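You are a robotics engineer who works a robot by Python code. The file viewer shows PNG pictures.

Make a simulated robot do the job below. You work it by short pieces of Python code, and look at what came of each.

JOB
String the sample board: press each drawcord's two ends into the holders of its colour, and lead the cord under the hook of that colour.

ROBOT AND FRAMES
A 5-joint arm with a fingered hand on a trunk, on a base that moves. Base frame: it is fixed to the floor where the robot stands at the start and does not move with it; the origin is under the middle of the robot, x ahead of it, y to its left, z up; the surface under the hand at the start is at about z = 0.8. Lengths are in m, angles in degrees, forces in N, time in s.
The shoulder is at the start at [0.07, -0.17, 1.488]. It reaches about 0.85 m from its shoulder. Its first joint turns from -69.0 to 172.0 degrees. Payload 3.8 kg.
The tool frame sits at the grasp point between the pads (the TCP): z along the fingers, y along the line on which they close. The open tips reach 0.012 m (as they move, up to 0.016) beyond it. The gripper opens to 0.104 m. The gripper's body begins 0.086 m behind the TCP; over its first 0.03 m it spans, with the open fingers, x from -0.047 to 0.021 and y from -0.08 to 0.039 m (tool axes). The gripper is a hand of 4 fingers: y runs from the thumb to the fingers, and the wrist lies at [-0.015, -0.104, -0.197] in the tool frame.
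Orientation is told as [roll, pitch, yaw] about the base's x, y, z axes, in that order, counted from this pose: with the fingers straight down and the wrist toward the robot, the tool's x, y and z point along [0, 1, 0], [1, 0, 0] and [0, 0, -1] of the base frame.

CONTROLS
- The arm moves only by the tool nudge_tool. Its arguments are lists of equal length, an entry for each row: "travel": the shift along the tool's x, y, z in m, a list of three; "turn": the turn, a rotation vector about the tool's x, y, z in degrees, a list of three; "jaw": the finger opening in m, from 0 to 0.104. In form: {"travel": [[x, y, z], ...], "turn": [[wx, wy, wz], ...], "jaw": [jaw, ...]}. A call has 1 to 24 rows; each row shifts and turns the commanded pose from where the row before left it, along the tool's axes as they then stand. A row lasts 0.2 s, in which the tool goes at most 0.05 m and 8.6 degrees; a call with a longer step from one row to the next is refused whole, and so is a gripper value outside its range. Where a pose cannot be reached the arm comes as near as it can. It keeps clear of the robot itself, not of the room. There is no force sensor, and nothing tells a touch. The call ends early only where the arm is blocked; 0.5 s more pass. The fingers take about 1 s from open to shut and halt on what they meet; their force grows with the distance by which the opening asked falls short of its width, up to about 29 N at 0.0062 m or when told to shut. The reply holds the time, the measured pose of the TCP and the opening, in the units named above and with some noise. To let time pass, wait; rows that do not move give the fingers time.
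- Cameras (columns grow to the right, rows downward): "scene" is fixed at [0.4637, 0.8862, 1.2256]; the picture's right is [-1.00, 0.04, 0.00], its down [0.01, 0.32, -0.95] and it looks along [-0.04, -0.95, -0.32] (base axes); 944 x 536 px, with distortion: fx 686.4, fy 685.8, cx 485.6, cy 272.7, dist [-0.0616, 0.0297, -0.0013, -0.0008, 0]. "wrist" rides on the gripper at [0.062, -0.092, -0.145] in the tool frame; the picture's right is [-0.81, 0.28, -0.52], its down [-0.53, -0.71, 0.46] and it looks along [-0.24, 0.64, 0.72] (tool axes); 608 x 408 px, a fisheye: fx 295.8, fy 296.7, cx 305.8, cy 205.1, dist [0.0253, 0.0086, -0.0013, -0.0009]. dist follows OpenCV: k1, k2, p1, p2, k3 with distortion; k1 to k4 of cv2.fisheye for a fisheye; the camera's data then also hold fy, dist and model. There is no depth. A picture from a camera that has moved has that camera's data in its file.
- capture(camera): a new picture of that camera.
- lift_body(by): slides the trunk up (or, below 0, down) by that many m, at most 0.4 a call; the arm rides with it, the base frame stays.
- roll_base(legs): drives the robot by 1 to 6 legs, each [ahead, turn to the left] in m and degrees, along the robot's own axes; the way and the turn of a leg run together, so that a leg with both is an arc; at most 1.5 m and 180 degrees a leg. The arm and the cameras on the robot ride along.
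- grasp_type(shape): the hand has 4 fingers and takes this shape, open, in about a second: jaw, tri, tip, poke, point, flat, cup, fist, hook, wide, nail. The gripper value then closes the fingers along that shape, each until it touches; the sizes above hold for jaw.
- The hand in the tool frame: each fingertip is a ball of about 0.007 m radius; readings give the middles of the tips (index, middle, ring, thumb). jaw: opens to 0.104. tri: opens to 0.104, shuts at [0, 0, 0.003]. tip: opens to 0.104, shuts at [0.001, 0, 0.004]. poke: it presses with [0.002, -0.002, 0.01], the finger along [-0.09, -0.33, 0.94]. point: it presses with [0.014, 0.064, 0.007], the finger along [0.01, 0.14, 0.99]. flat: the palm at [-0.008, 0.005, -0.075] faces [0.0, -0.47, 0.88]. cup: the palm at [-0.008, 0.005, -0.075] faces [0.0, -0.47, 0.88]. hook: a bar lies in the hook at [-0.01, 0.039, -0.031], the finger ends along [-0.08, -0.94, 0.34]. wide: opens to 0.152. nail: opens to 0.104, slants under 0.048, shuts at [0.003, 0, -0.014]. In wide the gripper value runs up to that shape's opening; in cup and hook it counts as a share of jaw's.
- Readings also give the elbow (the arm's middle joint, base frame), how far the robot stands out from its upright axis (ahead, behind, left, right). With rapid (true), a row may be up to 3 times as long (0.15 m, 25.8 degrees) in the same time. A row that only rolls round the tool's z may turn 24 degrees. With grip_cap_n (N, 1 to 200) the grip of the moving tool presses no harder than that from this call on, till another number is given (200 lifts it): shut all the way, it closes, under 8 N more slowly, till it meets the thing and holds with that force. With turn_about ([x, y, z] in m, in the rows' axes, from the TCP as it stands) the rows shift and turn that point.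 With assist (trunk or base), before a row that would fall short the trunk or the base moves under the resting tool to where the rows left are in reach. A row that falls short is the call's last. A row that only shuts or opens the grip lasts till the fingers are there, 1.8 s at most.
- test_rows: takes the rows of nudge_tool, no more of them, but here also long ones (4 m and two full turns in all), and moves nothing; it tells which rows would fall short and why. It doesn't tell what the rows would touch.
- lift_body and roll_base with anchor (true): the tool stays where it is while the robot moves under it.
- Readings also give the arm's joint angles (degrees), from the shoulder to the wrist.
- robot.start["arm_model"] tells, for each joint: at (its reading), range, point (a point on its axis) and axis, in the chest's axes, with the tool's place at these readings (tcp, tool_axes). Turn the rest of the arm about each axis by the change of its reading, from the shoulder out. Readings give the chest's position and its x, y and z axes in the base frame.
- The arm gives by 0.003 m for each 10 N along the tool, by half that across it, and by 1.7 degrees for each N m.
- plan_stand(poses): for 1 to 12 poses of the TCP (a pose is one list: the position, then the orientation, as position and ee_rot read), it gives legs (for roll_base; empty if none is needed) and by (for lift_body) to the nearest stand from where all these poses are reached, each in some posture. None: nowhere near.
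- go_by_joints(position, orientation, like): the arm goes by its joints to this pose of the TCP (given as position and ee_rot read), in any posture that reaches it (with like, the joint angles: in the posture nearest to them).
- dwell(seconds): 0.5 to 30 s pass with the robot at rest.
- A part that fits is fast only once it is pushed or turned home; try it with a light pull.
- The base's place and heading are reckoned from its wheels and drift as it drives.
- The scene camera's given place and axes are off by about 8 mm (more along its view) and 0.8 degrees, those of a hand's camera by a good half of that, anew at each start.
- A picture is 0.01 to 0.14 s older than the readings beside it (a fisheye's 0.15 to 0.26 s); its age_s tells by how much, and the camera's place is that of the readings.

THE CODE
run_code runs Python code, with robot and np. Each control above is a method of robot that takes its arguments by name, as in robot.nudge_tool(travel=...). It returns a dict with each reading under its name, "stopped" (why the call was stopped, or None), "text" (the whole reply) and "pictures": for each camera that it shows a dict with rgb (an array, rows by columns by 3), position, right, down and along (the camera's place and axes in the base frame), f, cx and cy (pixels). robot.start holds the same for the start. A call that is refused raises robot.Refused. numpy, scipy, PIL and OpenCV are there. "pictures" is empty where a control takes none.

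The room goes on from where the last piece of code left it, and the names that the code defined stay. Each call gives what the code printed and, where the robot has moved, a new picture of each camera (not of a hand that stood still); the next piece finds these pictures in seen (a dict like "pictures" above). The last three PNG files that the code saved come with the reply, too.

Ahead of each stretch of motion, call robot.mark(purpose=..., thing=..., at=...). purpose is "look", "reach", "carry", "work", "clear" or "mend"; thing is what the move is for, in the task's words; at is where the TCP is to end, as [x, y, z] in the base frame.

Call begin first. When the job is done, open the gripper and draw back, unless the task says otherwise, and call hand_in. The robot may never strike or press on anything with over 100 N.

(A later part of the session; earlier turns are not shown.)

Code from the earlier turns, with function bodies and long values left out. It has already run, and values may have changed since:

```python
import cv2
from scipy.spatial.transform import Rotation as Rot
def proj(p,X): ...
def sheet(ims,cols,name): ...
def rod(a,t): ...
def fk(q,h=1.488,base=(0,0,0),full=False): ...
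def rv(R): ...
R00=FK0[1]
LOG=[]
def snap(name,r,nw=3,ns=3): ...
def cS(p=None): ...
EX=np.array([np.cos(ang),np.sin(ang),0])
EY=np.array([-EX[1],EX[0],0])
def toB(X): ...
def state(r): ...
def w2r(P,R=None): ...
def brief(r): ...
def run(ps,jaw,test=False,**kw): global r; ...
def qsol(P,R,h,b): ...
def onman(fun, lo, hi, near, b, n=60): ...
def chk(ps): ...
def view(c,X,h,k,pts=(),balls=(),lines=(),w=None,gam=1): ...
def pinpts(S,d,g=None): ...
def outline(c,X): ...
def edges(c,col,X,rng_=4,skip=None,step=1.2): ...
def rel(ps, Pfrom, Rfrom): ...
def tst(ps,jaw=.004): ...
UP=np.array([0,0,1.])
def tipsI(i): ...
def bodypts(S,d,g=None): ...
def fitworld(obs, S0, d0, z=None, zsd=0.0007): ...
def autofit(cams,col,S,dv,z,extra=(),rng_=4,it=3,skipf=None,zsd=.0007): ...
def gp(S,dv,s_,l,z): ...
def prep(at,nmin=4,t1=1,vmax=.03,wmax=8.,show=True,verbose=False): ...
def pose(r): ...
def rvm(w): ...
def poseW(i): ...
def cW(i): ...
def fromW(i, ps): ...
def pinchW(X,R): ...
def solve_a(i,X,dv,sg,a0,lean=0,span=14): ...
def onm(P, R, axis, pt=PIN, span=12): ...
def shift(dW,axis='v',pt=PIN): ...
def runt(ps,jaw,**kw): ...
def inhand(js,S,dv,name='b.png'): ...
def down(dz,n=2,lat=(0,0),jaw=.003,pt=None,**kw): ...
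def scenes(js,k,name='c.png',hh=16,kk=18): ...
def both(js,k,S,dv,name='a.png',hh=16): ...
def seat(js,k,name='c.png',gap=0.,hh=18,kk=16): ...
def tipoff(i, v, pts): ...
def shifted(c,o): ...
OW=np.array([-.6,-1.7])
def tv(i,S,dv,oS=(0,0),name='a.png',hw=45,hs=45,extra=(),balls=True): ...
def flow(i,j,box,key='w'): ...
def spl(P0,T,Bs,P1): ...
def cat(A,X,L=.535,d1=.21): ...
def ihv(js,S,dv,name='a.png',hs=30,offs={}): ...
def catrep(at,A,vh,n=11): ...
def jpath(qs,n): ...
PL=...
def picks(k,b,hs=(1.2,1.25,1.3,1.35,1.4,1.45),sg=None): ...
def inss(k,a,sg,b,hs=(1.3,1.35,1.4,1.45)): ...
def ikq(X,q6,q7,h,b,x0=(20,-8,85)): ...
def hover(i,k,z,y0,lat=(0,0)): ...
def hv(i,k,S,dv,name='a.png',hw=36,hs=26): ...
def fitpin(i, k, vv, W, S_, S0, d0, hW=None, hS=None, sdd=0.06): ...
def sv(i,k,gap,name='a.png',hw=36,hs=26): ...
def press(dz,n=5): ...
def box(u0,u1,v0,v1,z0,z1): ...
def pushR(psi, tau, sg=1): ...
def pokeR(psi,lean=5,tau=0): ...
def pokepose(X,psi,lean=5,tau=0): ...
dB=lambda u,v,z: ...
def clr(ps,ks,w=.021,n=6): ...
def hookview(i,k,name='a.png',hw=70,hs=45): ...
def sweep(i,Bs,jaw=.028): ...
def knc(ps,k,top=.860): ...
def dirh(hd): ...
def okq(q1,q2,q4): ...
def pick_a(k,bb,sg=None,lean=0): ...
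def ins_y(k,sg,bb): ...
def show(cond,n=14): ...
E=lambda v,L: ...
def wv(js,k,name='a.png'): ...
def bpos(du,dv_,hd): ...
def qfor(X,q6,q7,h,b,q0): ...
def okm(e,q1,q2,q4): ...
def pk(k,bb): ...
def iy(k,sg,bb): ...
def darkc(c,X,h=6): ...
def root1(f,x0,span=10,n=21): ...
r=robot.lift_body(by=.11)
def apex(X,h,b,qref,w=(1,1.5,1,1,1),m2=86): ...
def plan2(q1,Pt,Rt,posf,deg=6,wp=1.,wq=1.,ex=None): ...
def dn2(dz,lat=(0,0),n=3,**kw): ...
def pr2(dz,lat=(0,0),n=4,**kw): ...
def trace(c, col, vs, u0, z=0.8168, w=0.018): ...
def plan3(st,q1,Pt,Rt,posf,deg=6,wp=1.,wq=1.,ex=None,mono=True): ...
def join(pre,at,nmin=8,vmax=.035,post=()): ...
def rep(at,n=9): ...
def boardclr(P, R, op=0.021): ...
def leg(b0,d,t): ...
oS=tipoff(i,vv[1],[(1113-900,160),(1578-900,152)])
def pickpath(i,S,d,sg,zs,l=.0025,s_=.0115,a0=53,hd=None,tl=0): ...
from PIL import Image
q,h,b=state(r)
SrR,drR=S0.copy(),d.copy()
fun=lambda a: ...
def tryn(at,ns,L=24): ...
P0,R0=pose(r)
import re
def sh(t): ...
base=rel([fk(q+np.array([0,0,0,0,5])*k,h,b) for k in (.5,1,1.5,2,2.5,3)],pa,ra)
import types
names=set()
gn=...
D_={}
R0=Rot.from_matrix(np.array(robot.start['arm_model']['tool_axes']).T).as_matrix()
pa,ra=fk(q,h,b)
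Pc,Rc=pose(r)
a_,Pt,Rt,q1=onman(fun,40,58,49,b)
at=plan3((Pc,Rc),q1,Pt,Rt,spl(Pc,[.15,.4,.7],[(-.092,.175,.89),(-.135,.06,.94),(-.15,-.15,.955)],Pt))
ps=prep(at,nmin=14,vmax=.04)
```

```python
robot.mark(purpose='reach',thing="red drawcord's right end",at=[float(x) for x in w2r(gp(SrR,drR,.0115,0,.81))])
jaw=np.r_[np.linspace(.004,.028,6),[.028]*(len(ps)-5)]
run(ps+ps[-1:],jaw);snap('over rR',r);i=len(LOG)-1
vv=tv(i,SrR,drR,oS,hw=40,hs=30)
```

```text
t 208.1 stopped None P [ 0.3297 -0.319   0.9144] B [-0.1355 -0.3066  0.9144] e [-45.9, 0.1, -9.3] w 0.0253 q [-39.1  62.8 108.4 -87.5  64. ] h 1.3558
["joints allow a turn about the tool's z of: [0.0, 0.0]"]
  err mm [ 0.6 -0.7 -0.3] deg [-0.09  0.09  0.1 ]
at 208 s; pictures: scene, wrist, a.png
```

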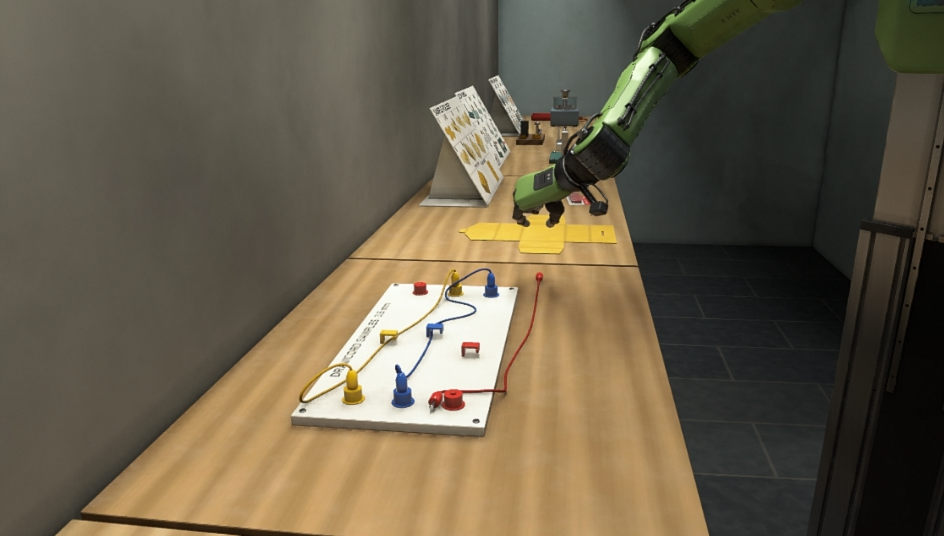

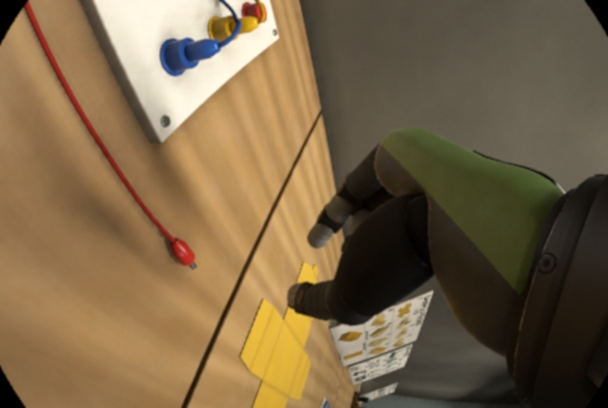

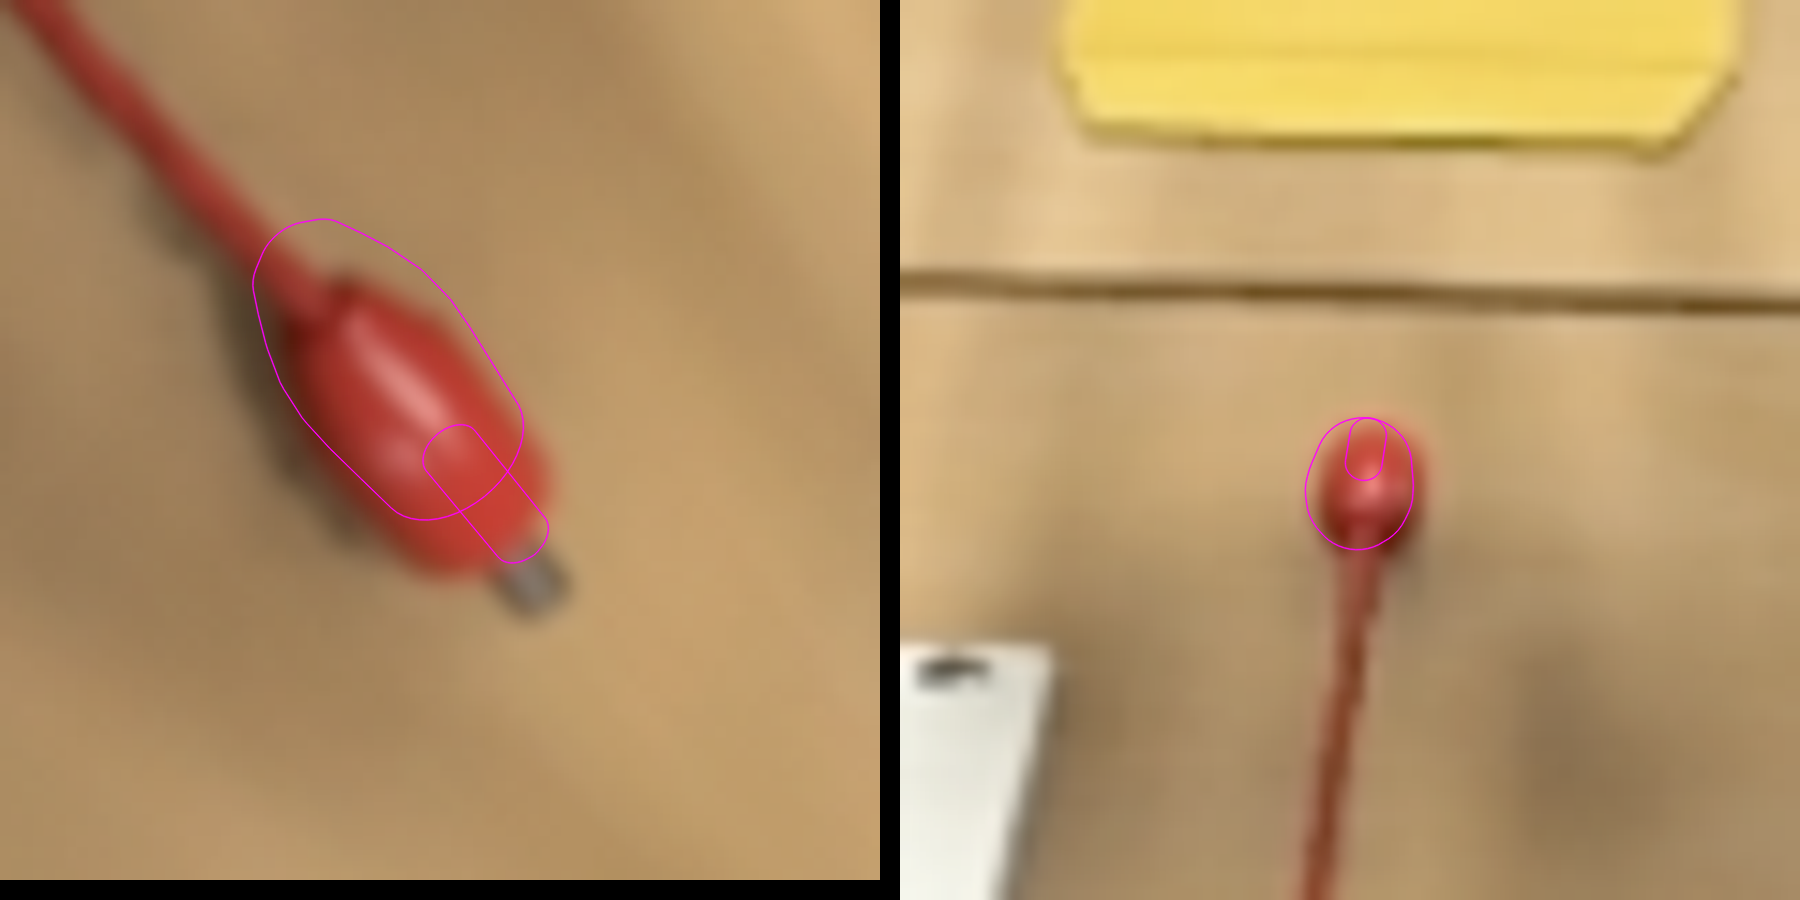

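```python
cw,cs_=cW(i),cS(LOG[i]['s'])
S_,d_=fitworld([(cw,'tip',vv[0].inv(540,590)-OW*0),(cw,'tail',vv[0].inv(322,305))],SrR,drR,.8085)
S_,d_=autofit([cw,cs_],'r',S_,d_,.8085,extra=[(cw,'tip',vv[0].inv(540,590))])
sheet([view(c,S_,h_,450//h_,gam=.8,lines=[outline(c,bodypts(S_,d_)),outline(c,pinpts(S_,d_))]) for c,h_ in ((cw,30),(cs_,20))],2,'a.png')
PL['rR']=(S_-d_*.0115,np.r_[d_[:2],0]/np.linalg.norm(d_[:2]),-1)
print(picks('rR',b,hs=(1.24,1.25,1.26,1.27,1.28,1.29,1.3)))
```

```text
S [-0.1393 -0.3232  0.8082] mid z 0.8085 heading -99.8 pitch -1.6 cost 0.2
S [-0.138  -0.3262  0.8055] mid z 0.8059 heading -98.7 pitch -2.1 cost 6.1
S [-0.138  -0.3261  0.8056] mid z 0.806 heading -98.8 pitch -2.0 cost 6.9
S [-0.1381 -0.3261  0.8056] mid z 0.806 heading -98.8 pitch -2.0 cost 6.5
h1.24 a41[-40 63 109 -89] h1.25 a43[-41 63 108 -87] h1.26 a46[-42 63 107 -83] h1.27 a48[-42 63 106 -80] h1.28 a50[-42 62 104 -77] h1.29 a52[-42 61 103 -75] h1.30 a55[-43 61 102 -70]
at 208 s; pictures: a.png
```

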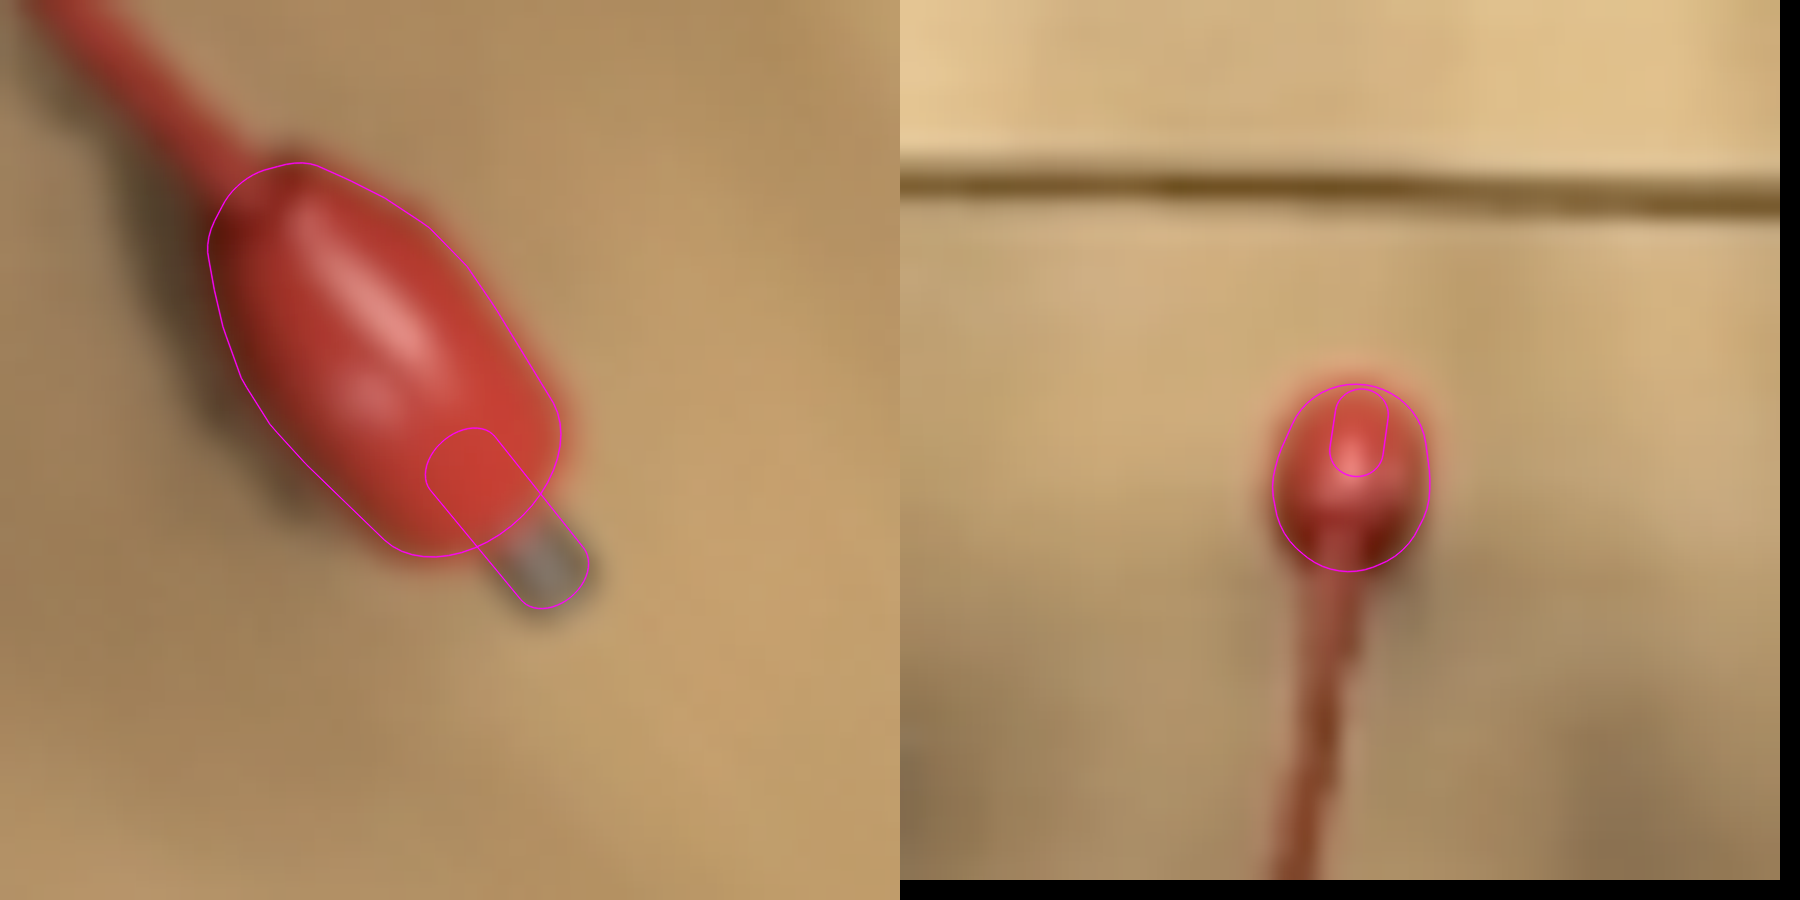

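```python
SrR,drR=S_,d_
r=robot.lift_body(by=-.083);brief(r);snap('near rR',r);i=len(LOG)-1
vv=tv(i,SrR,drR,oS,hw=50,hs=30)
```

```text
t 209.6 stopped None P [ 0.3302 -0.3177  0.8321] B [-0.1353 -0.3054  0.8321] e [-46.1, 0.0, -9.4] w 0.0253 q [-38.8  62.8 108.6 -87.9  63.7] h 1.2716
at 210 s; pictures: scene, wrist, a.png
```

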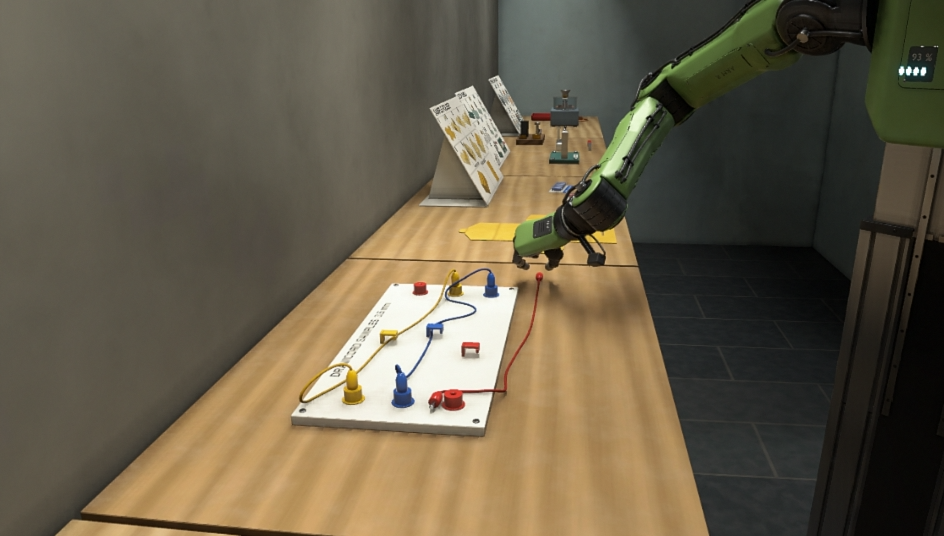

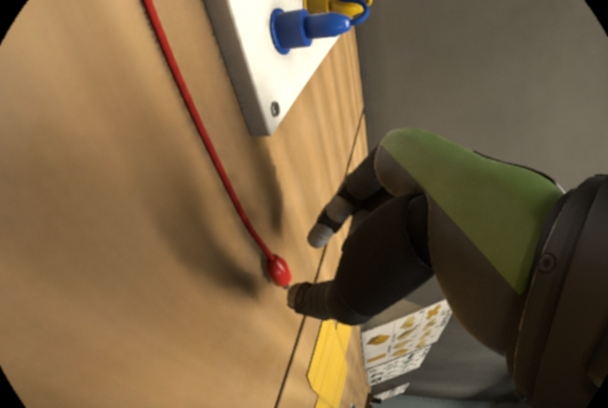

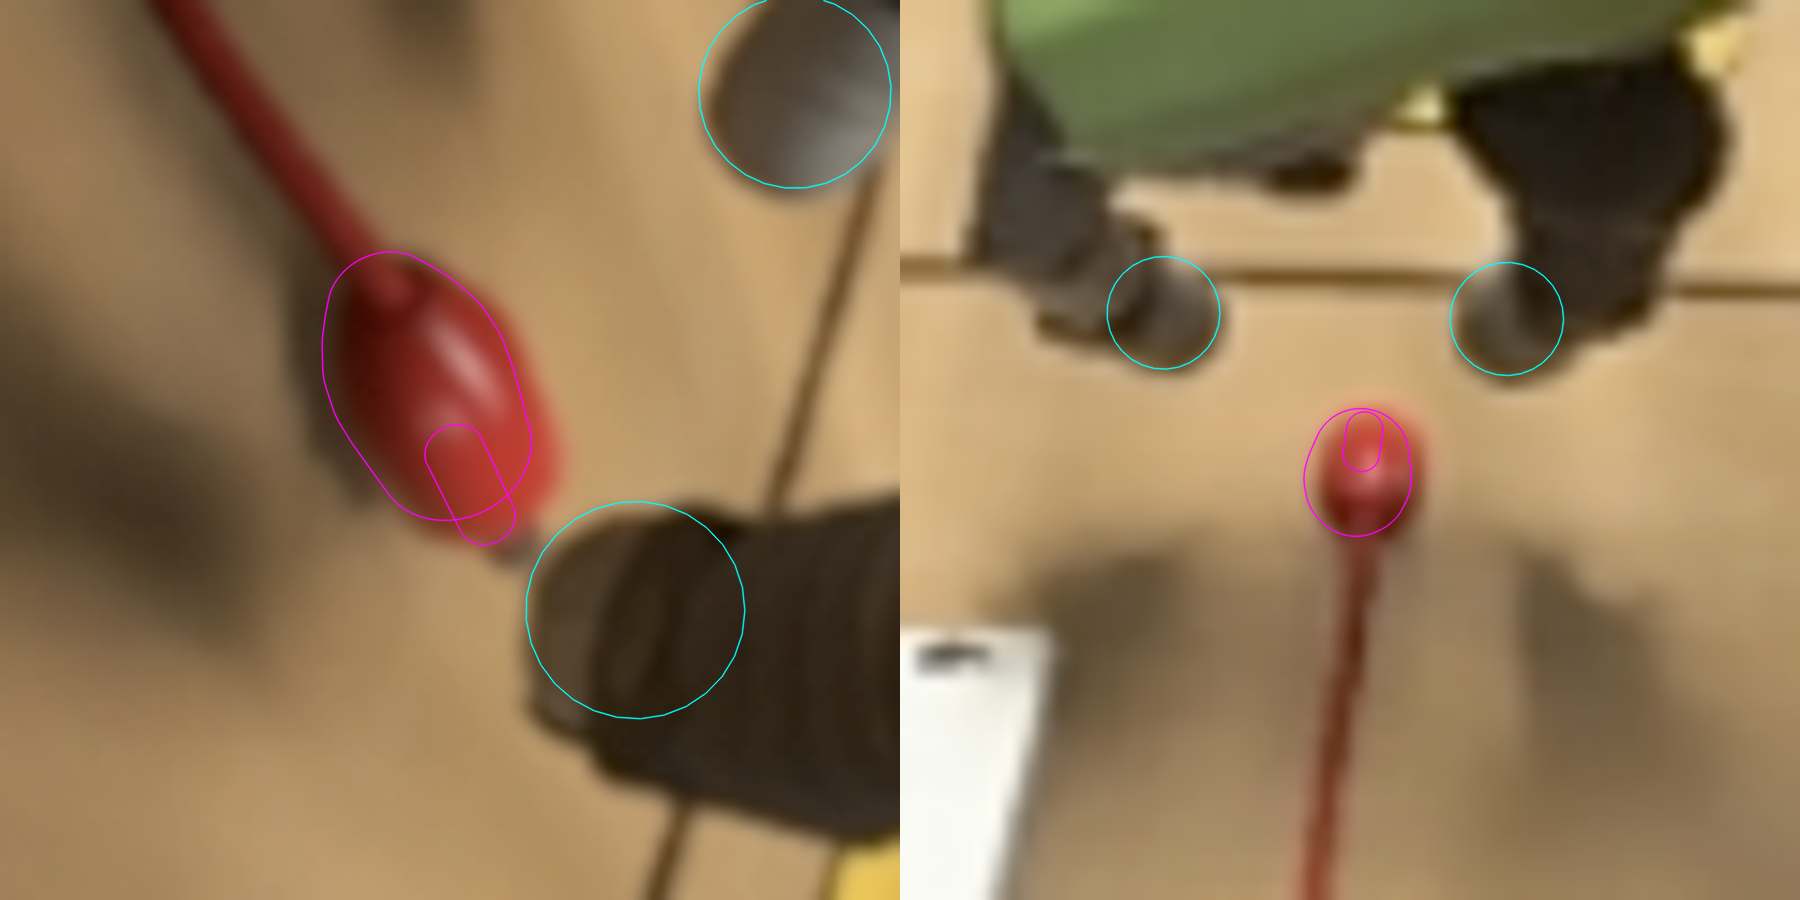

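```python
o2=tipoff(i,vv[1],[(1170-900,319),(1510-900,326)]);print(o2)
cw,cs_=shifted(cW(i),OW),shifted(cS(LOG[i]['s']),o2)
S_,d_=autofit([cw,cs_],'r',SrR+UP*.002,drR,None,extra=[(cw,'tip',vv[0].inv(512,545))])
S_,d_=fitworld([(c,'edge',edges(c,'r',bodypts(S_,d_),2.5,skip=lambda p,c=c:np.linalg.norm(p-proj(c,S_-d_*.0225))<(5 if c is cw else 2))) for c in (cw,cs_)]+[(cw,'tip',vv[0].inv(512,545))],S_,d_,(S_-d_*.011)[2],.002)
vv=tv(i,S_,d_,o2,hw=50,hs=30);print(toB(tipsI(i)[[0,3]]),r['fingertips'])
```

```text
[-0.6484  0.2478]
S [-0.1393 -0.326   0.8078] mid z 0.8078 heading -100.3 pitch 0.2 cost 13.6
S [-0.1391 -0.3263  0.8077] mid z 0.8077 heading -100.1 pitch 0.1 cost 12.9
S [-0.1391 -0.3264  0.8077] mid z 0.8077 heading -100.2 pitch 0.0 cost 12.5
S [-0.1391 -0.3264  0.8077] mid z 0.8077 heading -99.9 pitch -0.2 cost 12.7
[[-0.1142 -0.3081  0.8295]
 [-0.1567 -0.3079  0.8301]] [[-0.0001, 0.0211, 0.0038], [-0.0087, -0.0039, -0.0468], [-0.0253, -0.0071, -0.0562], [-0.0003, -0.0214, 0.0032]]
at 210 s; pictures: a.png
```

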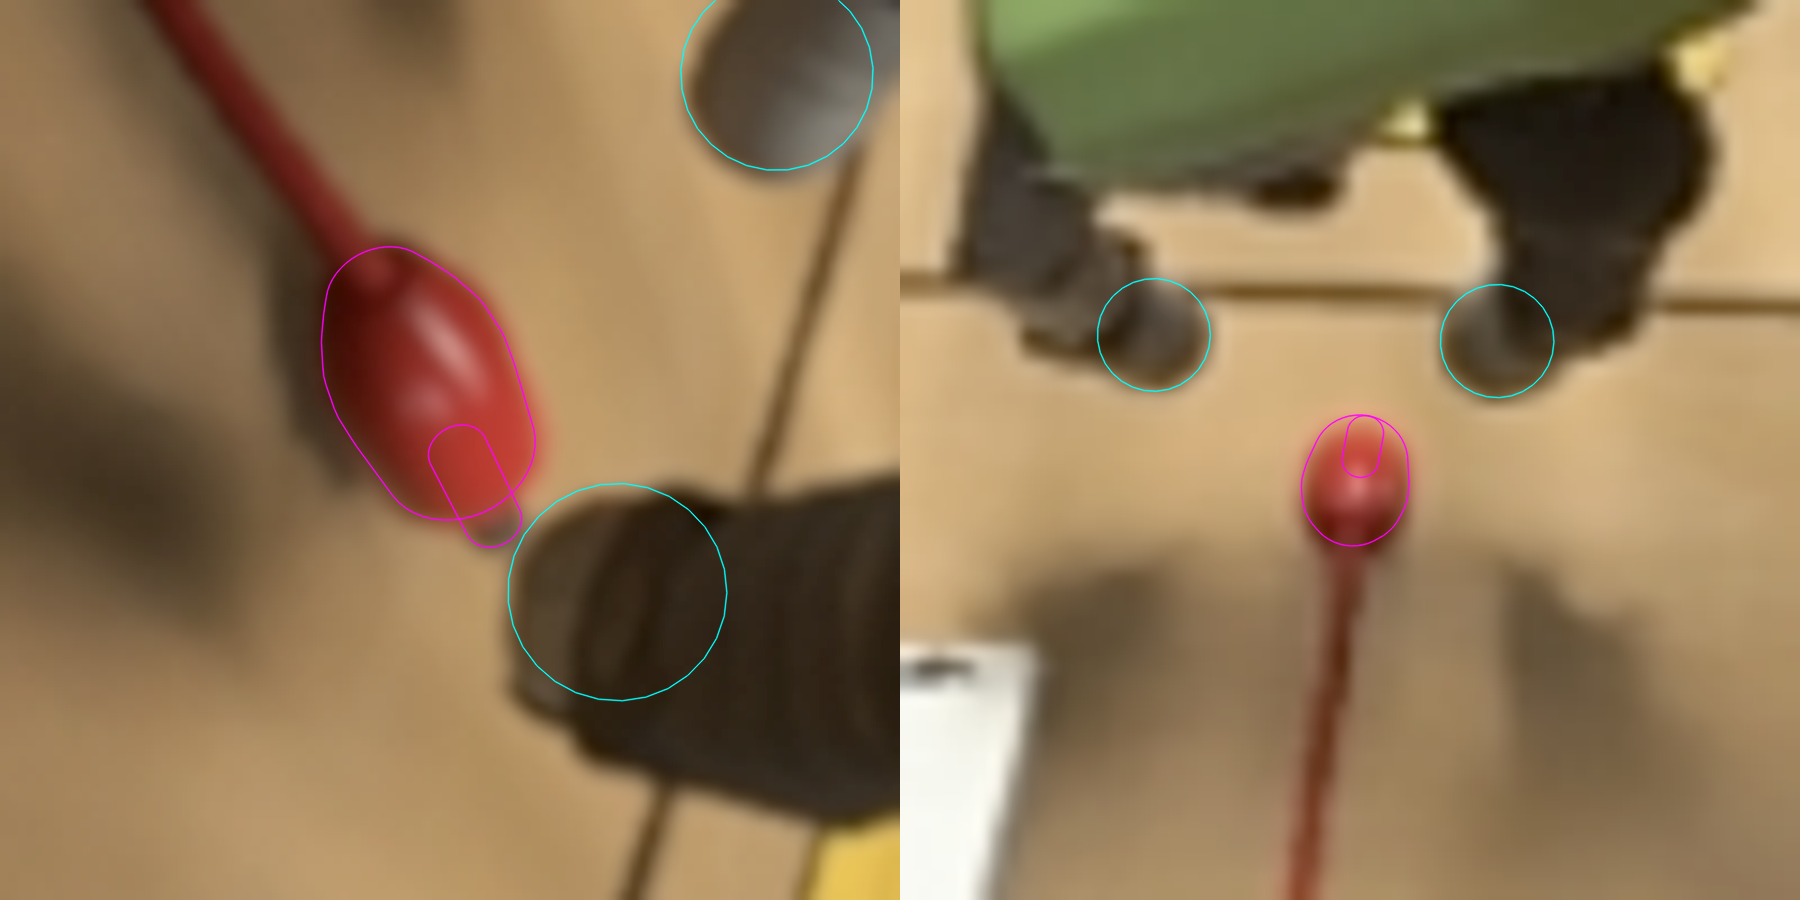

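```python
SrR,drR=S_,d_
for j in (4,5,14,15,16,17,30,31,32,33,55,56,57,58,60,63,64,65,66,67,79,80,81,82,87,102,103,104,105,106):
    T_=toB(tipsI(j)[[0,3]]);f_=np.array(LOG[j]['r']['fingertips'])[[0,3]]*1e3;Rj=poseW(j)[1]
    print(j,LOG[j]['name'],'z',T_[:,2].round(4),'tool',f_.round(1).tolist(),'w',LOG[j]['r']['gripper_width'],'elev',round(np.degrees(np.arcsin(-Rj[2,2]))),'ytilt',round(np.degrees(np.arcsin(Rj[2,1])),1))
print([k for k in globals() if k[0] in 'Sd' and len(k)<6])
```

```text
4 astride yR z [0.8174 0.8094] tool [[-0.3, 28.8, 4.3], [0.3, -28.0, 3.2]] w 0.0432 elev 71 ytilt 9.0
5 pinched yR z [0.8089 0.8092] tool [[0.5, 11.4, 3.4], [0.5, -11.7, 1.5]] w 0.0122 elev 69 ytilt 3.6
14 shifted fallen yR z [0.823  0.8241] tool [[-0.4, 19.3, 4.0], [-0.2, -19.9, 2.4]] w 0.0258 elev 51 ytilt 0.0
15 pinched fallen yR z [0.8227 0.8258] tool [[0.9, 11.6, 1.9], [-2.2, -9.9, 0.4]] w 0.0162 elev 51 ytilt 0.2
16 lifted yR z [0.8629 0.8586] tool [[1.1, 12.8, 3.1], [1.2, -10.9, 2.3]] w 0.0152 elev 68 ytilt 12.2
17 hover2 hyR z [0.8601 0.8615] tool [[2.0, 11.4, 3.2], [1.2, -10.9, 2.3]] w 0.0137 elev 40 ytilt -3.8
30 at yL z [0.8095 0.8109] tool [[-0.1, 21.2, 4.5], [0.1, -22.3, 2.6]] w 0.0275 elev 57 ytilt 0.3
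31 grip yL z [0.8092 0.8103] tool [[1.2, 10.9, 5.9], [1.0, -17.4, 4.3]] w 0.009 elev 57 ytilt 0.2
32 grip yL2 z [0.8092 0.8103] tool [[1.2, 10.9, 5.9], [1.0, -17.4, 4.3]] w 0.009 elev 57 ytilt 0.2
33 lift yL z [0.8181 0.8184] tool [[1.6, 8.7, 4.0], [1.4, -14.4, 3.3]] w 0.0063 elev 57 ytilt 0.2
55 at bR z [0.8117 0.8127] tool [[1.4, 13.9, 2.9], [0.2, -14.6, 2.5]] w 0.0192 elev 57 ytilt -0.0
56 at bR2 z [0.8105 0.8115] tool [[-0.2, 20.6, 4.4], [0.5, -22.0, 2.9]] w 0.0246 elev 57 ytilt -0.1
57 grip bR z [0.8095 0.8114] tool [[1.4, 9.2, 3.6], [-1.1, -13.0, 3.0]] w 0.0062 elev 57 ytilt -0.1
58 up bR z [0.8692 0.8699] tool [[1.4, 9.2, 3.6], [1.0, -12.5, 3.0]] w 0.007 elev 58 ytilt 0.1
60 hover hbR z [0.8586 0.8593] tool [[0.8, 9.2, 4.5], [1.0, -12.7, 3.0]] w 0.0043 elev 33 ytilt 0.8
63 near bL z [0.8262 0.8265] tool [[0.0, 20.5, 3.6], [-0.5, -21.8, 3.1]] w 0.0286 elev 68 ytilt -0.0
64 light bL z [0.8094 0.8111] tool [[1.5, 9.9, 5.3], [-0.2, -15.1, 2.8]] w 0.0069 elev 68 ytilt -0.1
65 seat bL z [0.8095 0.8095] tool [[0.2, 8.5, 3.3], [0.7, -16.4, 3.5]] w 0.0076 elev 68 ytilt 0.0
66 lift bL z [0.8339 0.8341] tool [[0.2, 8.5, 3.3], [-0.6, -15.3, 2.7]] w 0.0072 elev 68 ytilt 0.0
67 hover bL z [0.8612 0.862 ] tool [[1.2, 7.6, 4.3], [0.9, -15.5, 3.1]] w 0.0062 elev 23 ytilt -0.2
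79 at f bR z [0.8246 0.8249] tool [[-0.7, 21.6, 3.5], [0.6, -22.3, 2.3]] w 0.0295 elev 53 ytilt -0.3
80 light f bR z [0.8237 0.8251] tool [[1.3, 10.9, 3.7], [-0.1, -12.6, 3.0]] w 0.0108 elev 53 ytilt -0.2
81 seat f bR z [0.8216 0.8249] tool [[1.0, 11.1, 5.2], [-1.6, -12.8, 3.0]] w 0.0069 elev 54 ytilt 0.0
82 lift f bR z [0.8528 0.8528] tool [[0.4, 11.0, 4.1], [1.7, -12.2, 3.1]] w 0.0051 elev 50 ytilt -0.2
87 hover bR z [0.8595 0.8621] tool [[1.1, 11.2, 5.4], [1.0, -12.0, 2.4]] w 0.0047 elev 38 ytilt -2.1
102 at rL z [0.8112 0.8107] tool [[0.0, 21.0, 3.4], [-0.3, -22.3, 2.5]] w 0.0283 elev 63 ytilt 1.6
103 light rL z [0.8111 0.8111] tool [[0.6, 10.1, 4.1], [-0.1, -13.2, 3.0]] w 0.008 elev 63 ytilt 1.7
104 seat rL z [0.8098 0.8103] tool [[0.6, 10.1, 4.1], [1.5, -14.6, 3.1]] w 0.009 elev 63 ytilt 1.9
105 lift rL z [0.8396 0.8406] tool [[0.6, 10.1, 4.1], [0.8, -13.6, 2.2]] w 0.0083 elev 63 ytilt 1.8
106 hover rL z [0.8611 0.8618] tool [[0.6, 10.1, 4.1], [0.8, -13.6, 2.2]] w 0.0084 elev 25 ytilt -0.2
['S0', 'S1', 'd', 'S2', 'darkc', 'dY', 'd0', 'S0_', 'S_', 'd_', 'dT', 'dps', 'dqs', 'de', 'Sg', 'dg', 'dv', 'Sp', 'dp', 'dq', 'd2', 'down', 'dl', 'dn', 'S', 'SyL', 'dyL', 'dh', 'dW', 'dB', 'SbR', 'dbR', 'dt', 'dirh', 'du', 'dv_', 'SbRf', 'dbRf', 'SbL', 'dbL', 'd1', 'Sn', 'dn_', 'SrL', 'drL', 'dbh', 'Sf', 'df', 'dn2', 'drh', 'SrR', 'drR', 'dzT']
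at 210 s; pictures: none, as the robot has not moved
```

```python
q,h,b=state(r)
ps=pickpath(i,SrR,drR,-1,[.018,.012,.007,.0035,.002],l=.0015,a0=47)
chk(ps)
runt(ps+ps[-1:],.028);snap('at rR',r);i=len(LOG)-1
vv=tv(i,SrR,drR,o2,hw=45,hs=30);print(toB(tipsI(i)[[0,3]]),toB(SrR-drR*.0115))
```

```text
43.8 [-40.  63. 108. -87.  65.] 45.0 [-40.  62. 107. -86.  65.] 46.0 [-40.  62. 107. -84.  66.] 46.7 [-40.  62. 106. -83.  66.] 47.0 [-40.  62. 106. -83.  67.] 
max u [-0.101 -0.087 -0.103 -0.173 -0.096 -0.101 -0.137 -0.228 -0.24  -0.103] 
min z [0.87  0.832 0.81  0.81  0.834 0.891 0.91  0.876 0.967 0.852]
t 210.9 stopped None P [ 0.3262 -0.3247  0.8123] B [-0.1381 -0.3129  0.8123] e [-43.1, 0.1, -10.1] w 0.0253 q [-40.1  61.7 106.  -83.   66.7] h 1.2715
["joints allow a turn about the tool's z of: [0.0, 0.0]"]
  err mm [-0.6 -0.3  0. ] deg [-0.02  0.05 -0.12]
[[-0.117  -0.3158  0.8096]
 [-0.1595 -0.3151  0.8102]] [-0.139  -0.3149  0.8077]
at 211 s; pictures: scene, wrist, a.png
```

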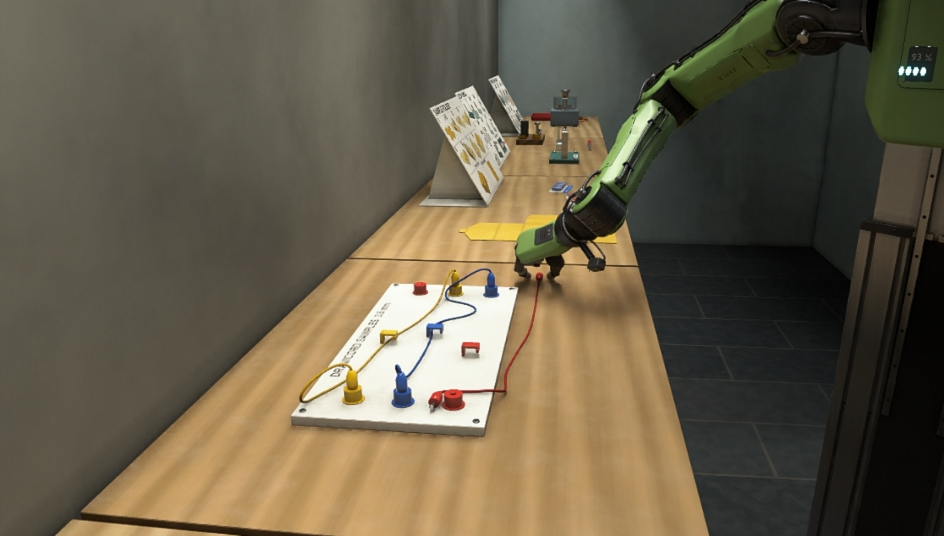

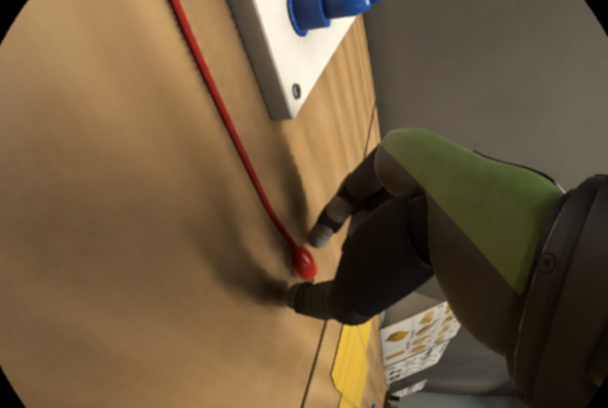

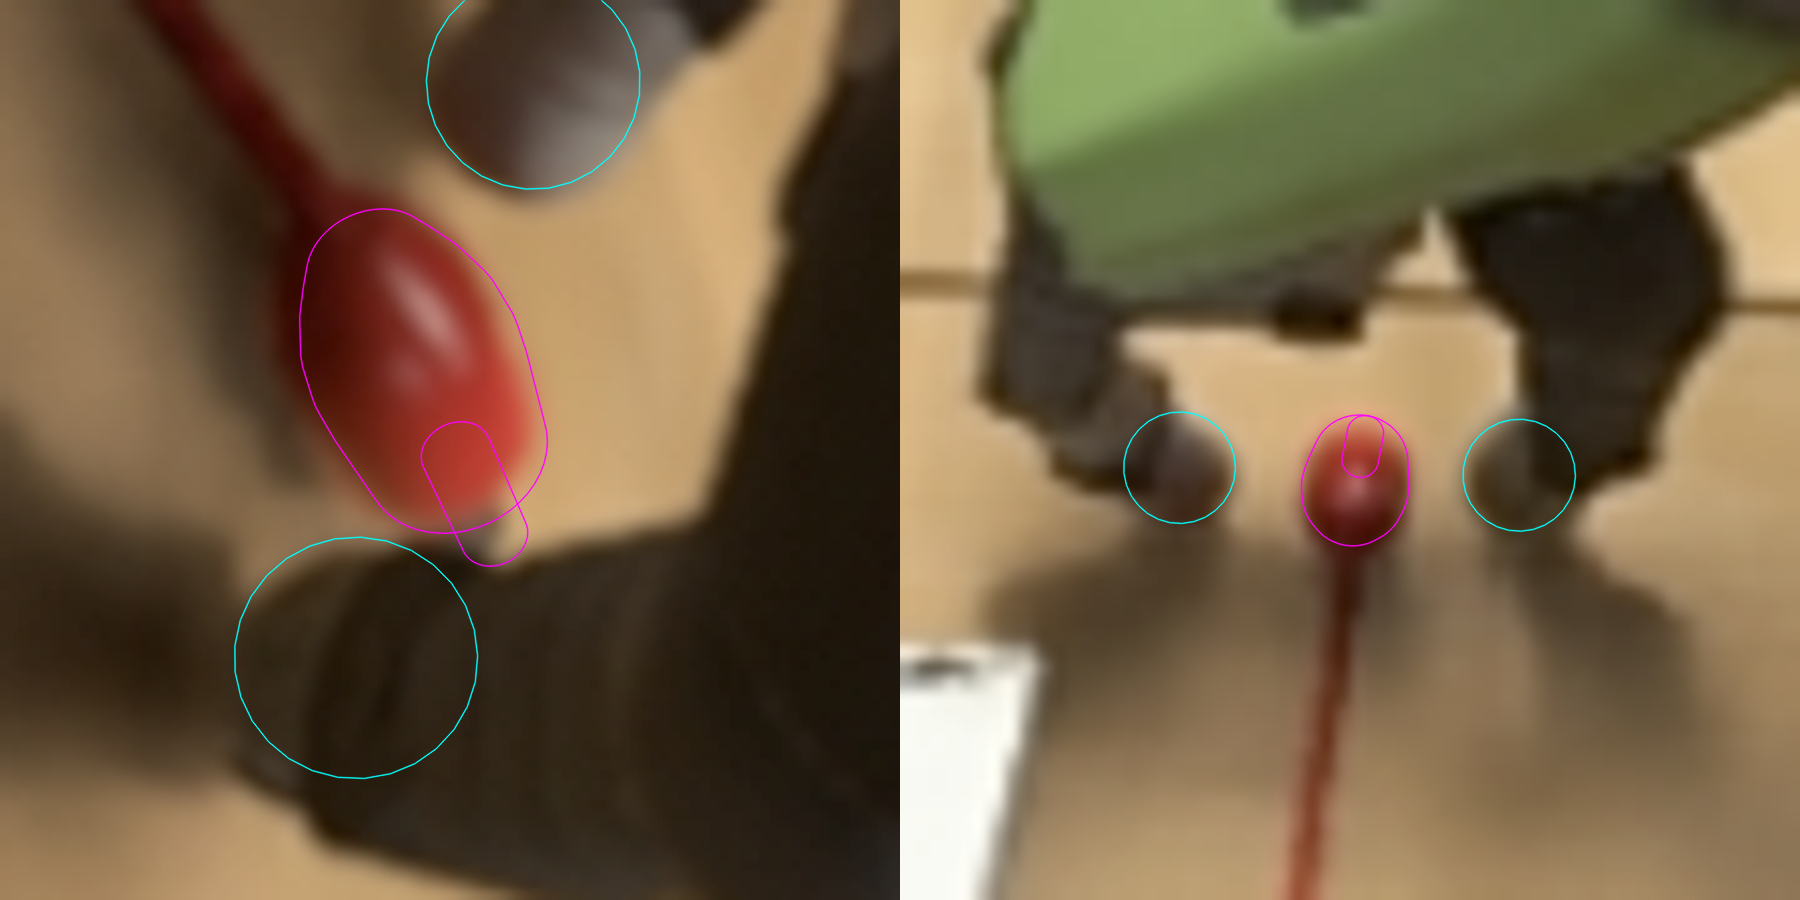

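```python
o3=tipoff(i,vv[1],[(1180-900,472),(1519-900,478)]);print(o3)
cw,cs_=shifted(cW(i),OW),shifted(cS(LOG[i]['s']),o3)
S_,d_=autofit([cw,cs_],'r',SrR-UP*.001,drR,None,it=3)
vv=tv(i,S_,d_,o3,hw=45,hs=30);T_=tipsI(i)[[0,3]];print(toB(T_),toB(S_-d_*.0115))
# the same measure for earlier grips, in the wrist picture
def wpx(j,hw=34,k=9):
    c=LOG[j]['w']['rgb'].astype(np.uint8);im=np.array(Image.fromarray(c).crop((305-hw,265-hw,305+hw,265+hw)).resize((2*hw*k,2*hw*k),Image.BICUBIC));im=(255*(im/255.)**.6).astype(np.uint8);cv2.putText(im,'%d %s'%(j,LOG[j]['name']),(8,24),0,.8,(0,255,0),2);return Image.fromarray(im)
sheet([wpx(j) for j in (14,79,102,i,16,66,82,105)],4,'b.png')
```

```text
[-0.6053  0.5169]
S [-0.1387 -0.3248  0.8066] mid z 0.8068 heading -97.6 pitch -0.8 cost 8.5
S [-0.1388 -0.3247  0.8067] mid z 0.8067 heading -98.0 pitch -0.2 cost 7.7
S [-0.1388 -0.3246  0.8067] mid z 0.8068 heading -97.8 pitch -0.6 cost 7.6
[[-0.117  -0.3158  0.8096]
 [-0.1595 -0.3151  0.8102]] [-0.1391 -0.3132  0.8068]
at 211 s; pictures: a.png
```

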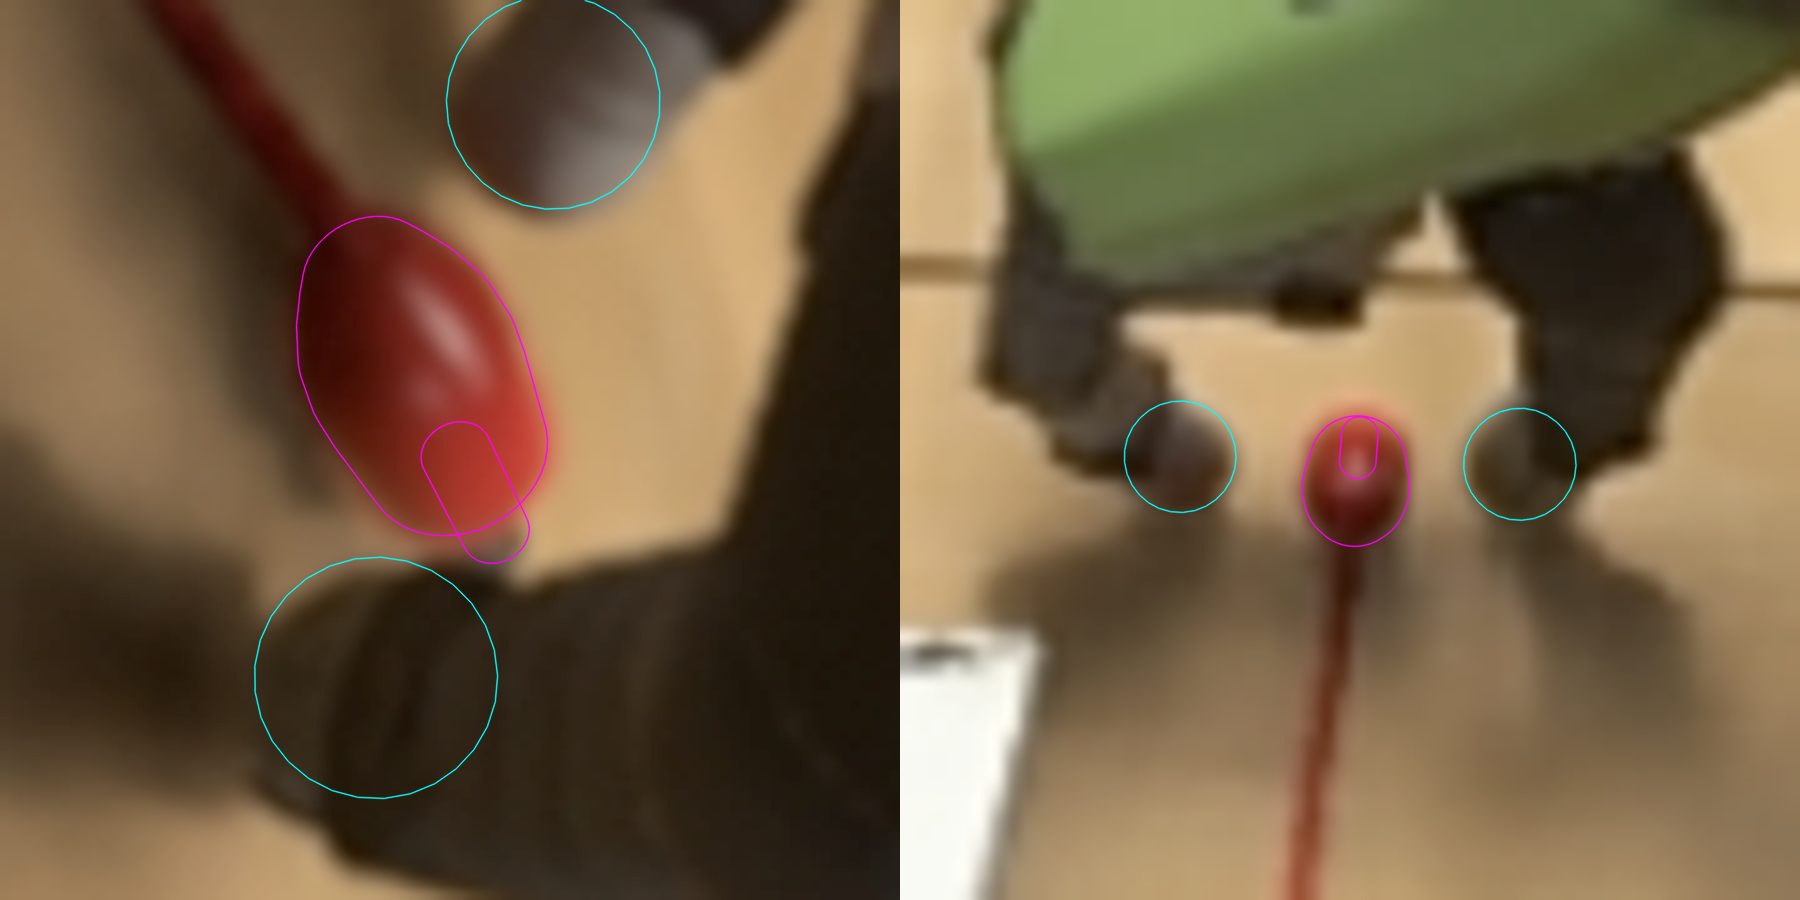

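```python
sheet([wpx(j,k=7) for j in (14,79,102,i,16,66,82,105)],4,'b.png')
```

```text
at 211 s; pictures: b.png
```

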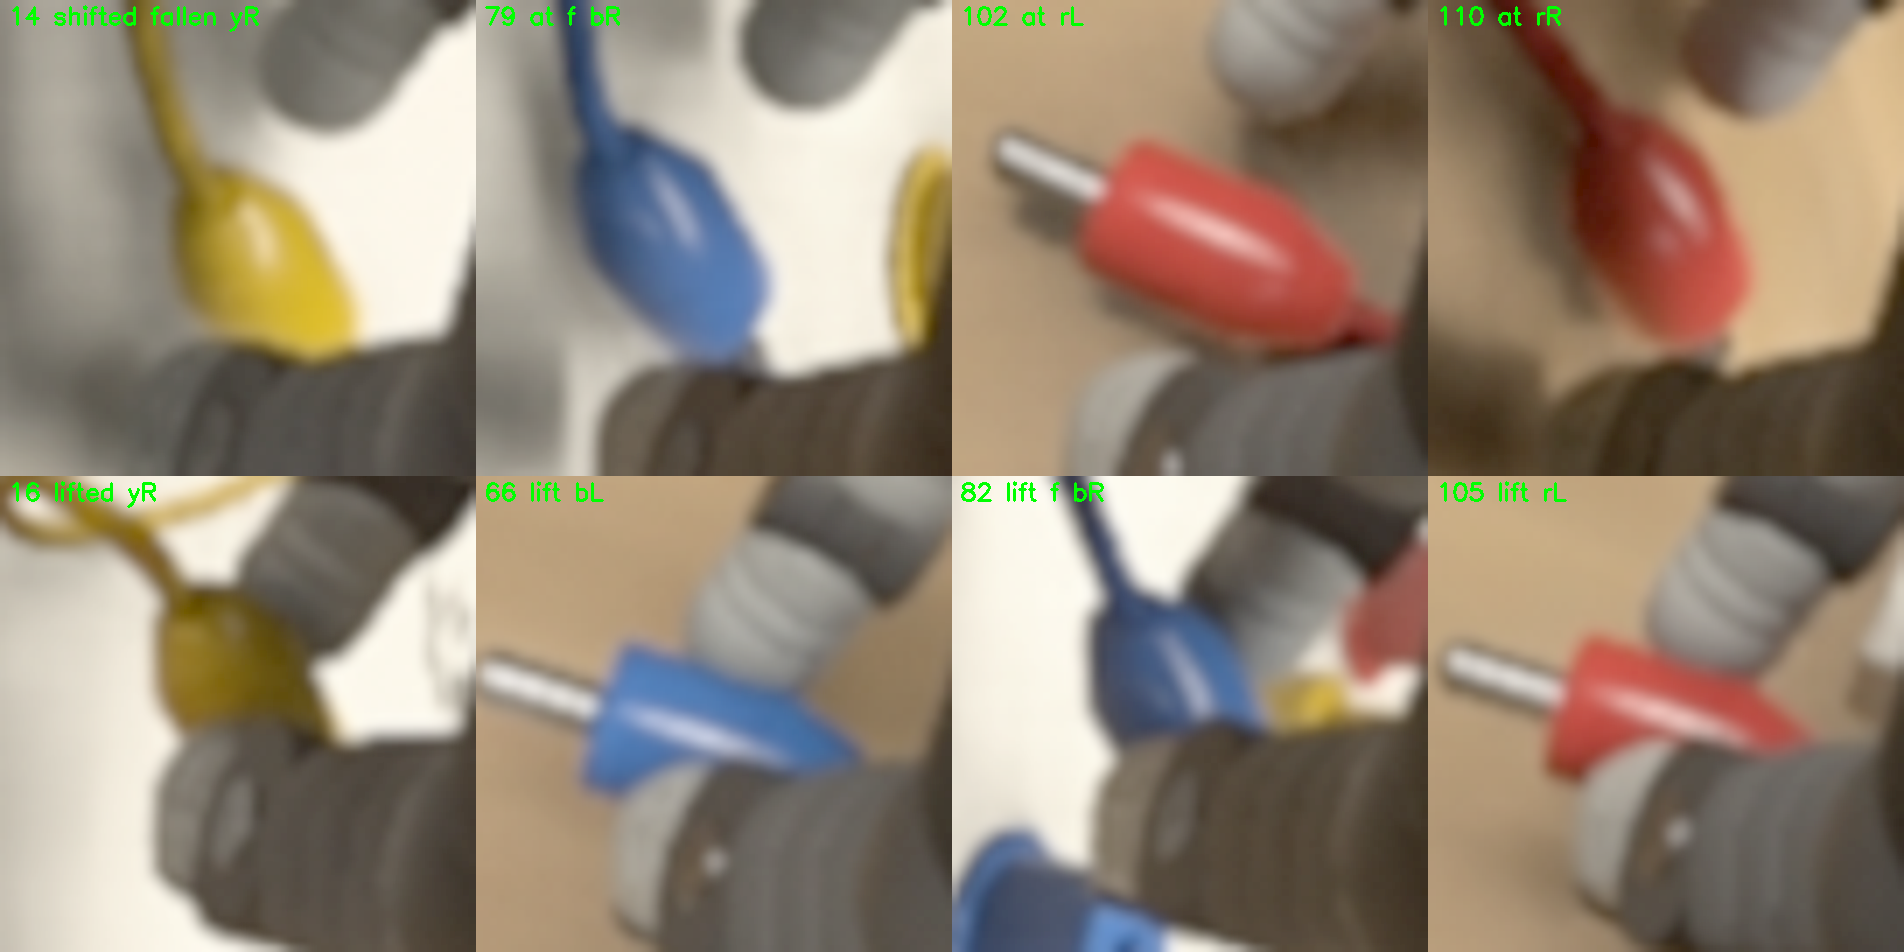

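```python
SrR,drR=S_,d_
ps=shift([EY*.0008-UP*.0015+EX*.0003]*2,axis='y')
runt(ps+ps[-1:],[.025,0,0],grip_cap_n=3);snap('light rR',r);i=len(LOG)-1
vv=tv(i,SrR,drR,o3,hw=45,hs=30);print(toB(tipsI(i)[[0,3]]),r['fingertips'])
sheet([wpx(j,k=7) for j in (15,80,81,i,16,82)],4,'b.png')
```

```text
turns [0.4 0.4]
t 212.2 stopped None P [ 0.3275 -0.3233  0.8116] B [-0.137  -0.3113  0.8116] e [-42.6, -0.2, -10.2] w 0.0065 q [-39.9  61.7 105.9 -82.7  66.8] h 1.2716
["joints allow a turn about the tool's z of: [0.0, 0.0]"]
  err mm [0.9 0.7 0.8] deg [ 0.03 -0.19  0.01]
[[-0.1236 -0.3146  0.808 ]
 [-0.1487 -0.3127  0.81  ]] [[0.0001, 0.0134, 0.0048], [-0.0097, -0.0026, -0.0485], [-0.0251, -0.0072, -0.0573], [-0.0001, -0.0117, 0.0022]]
at 212 s; pictures: scene, wrist, a.png, b.png
```

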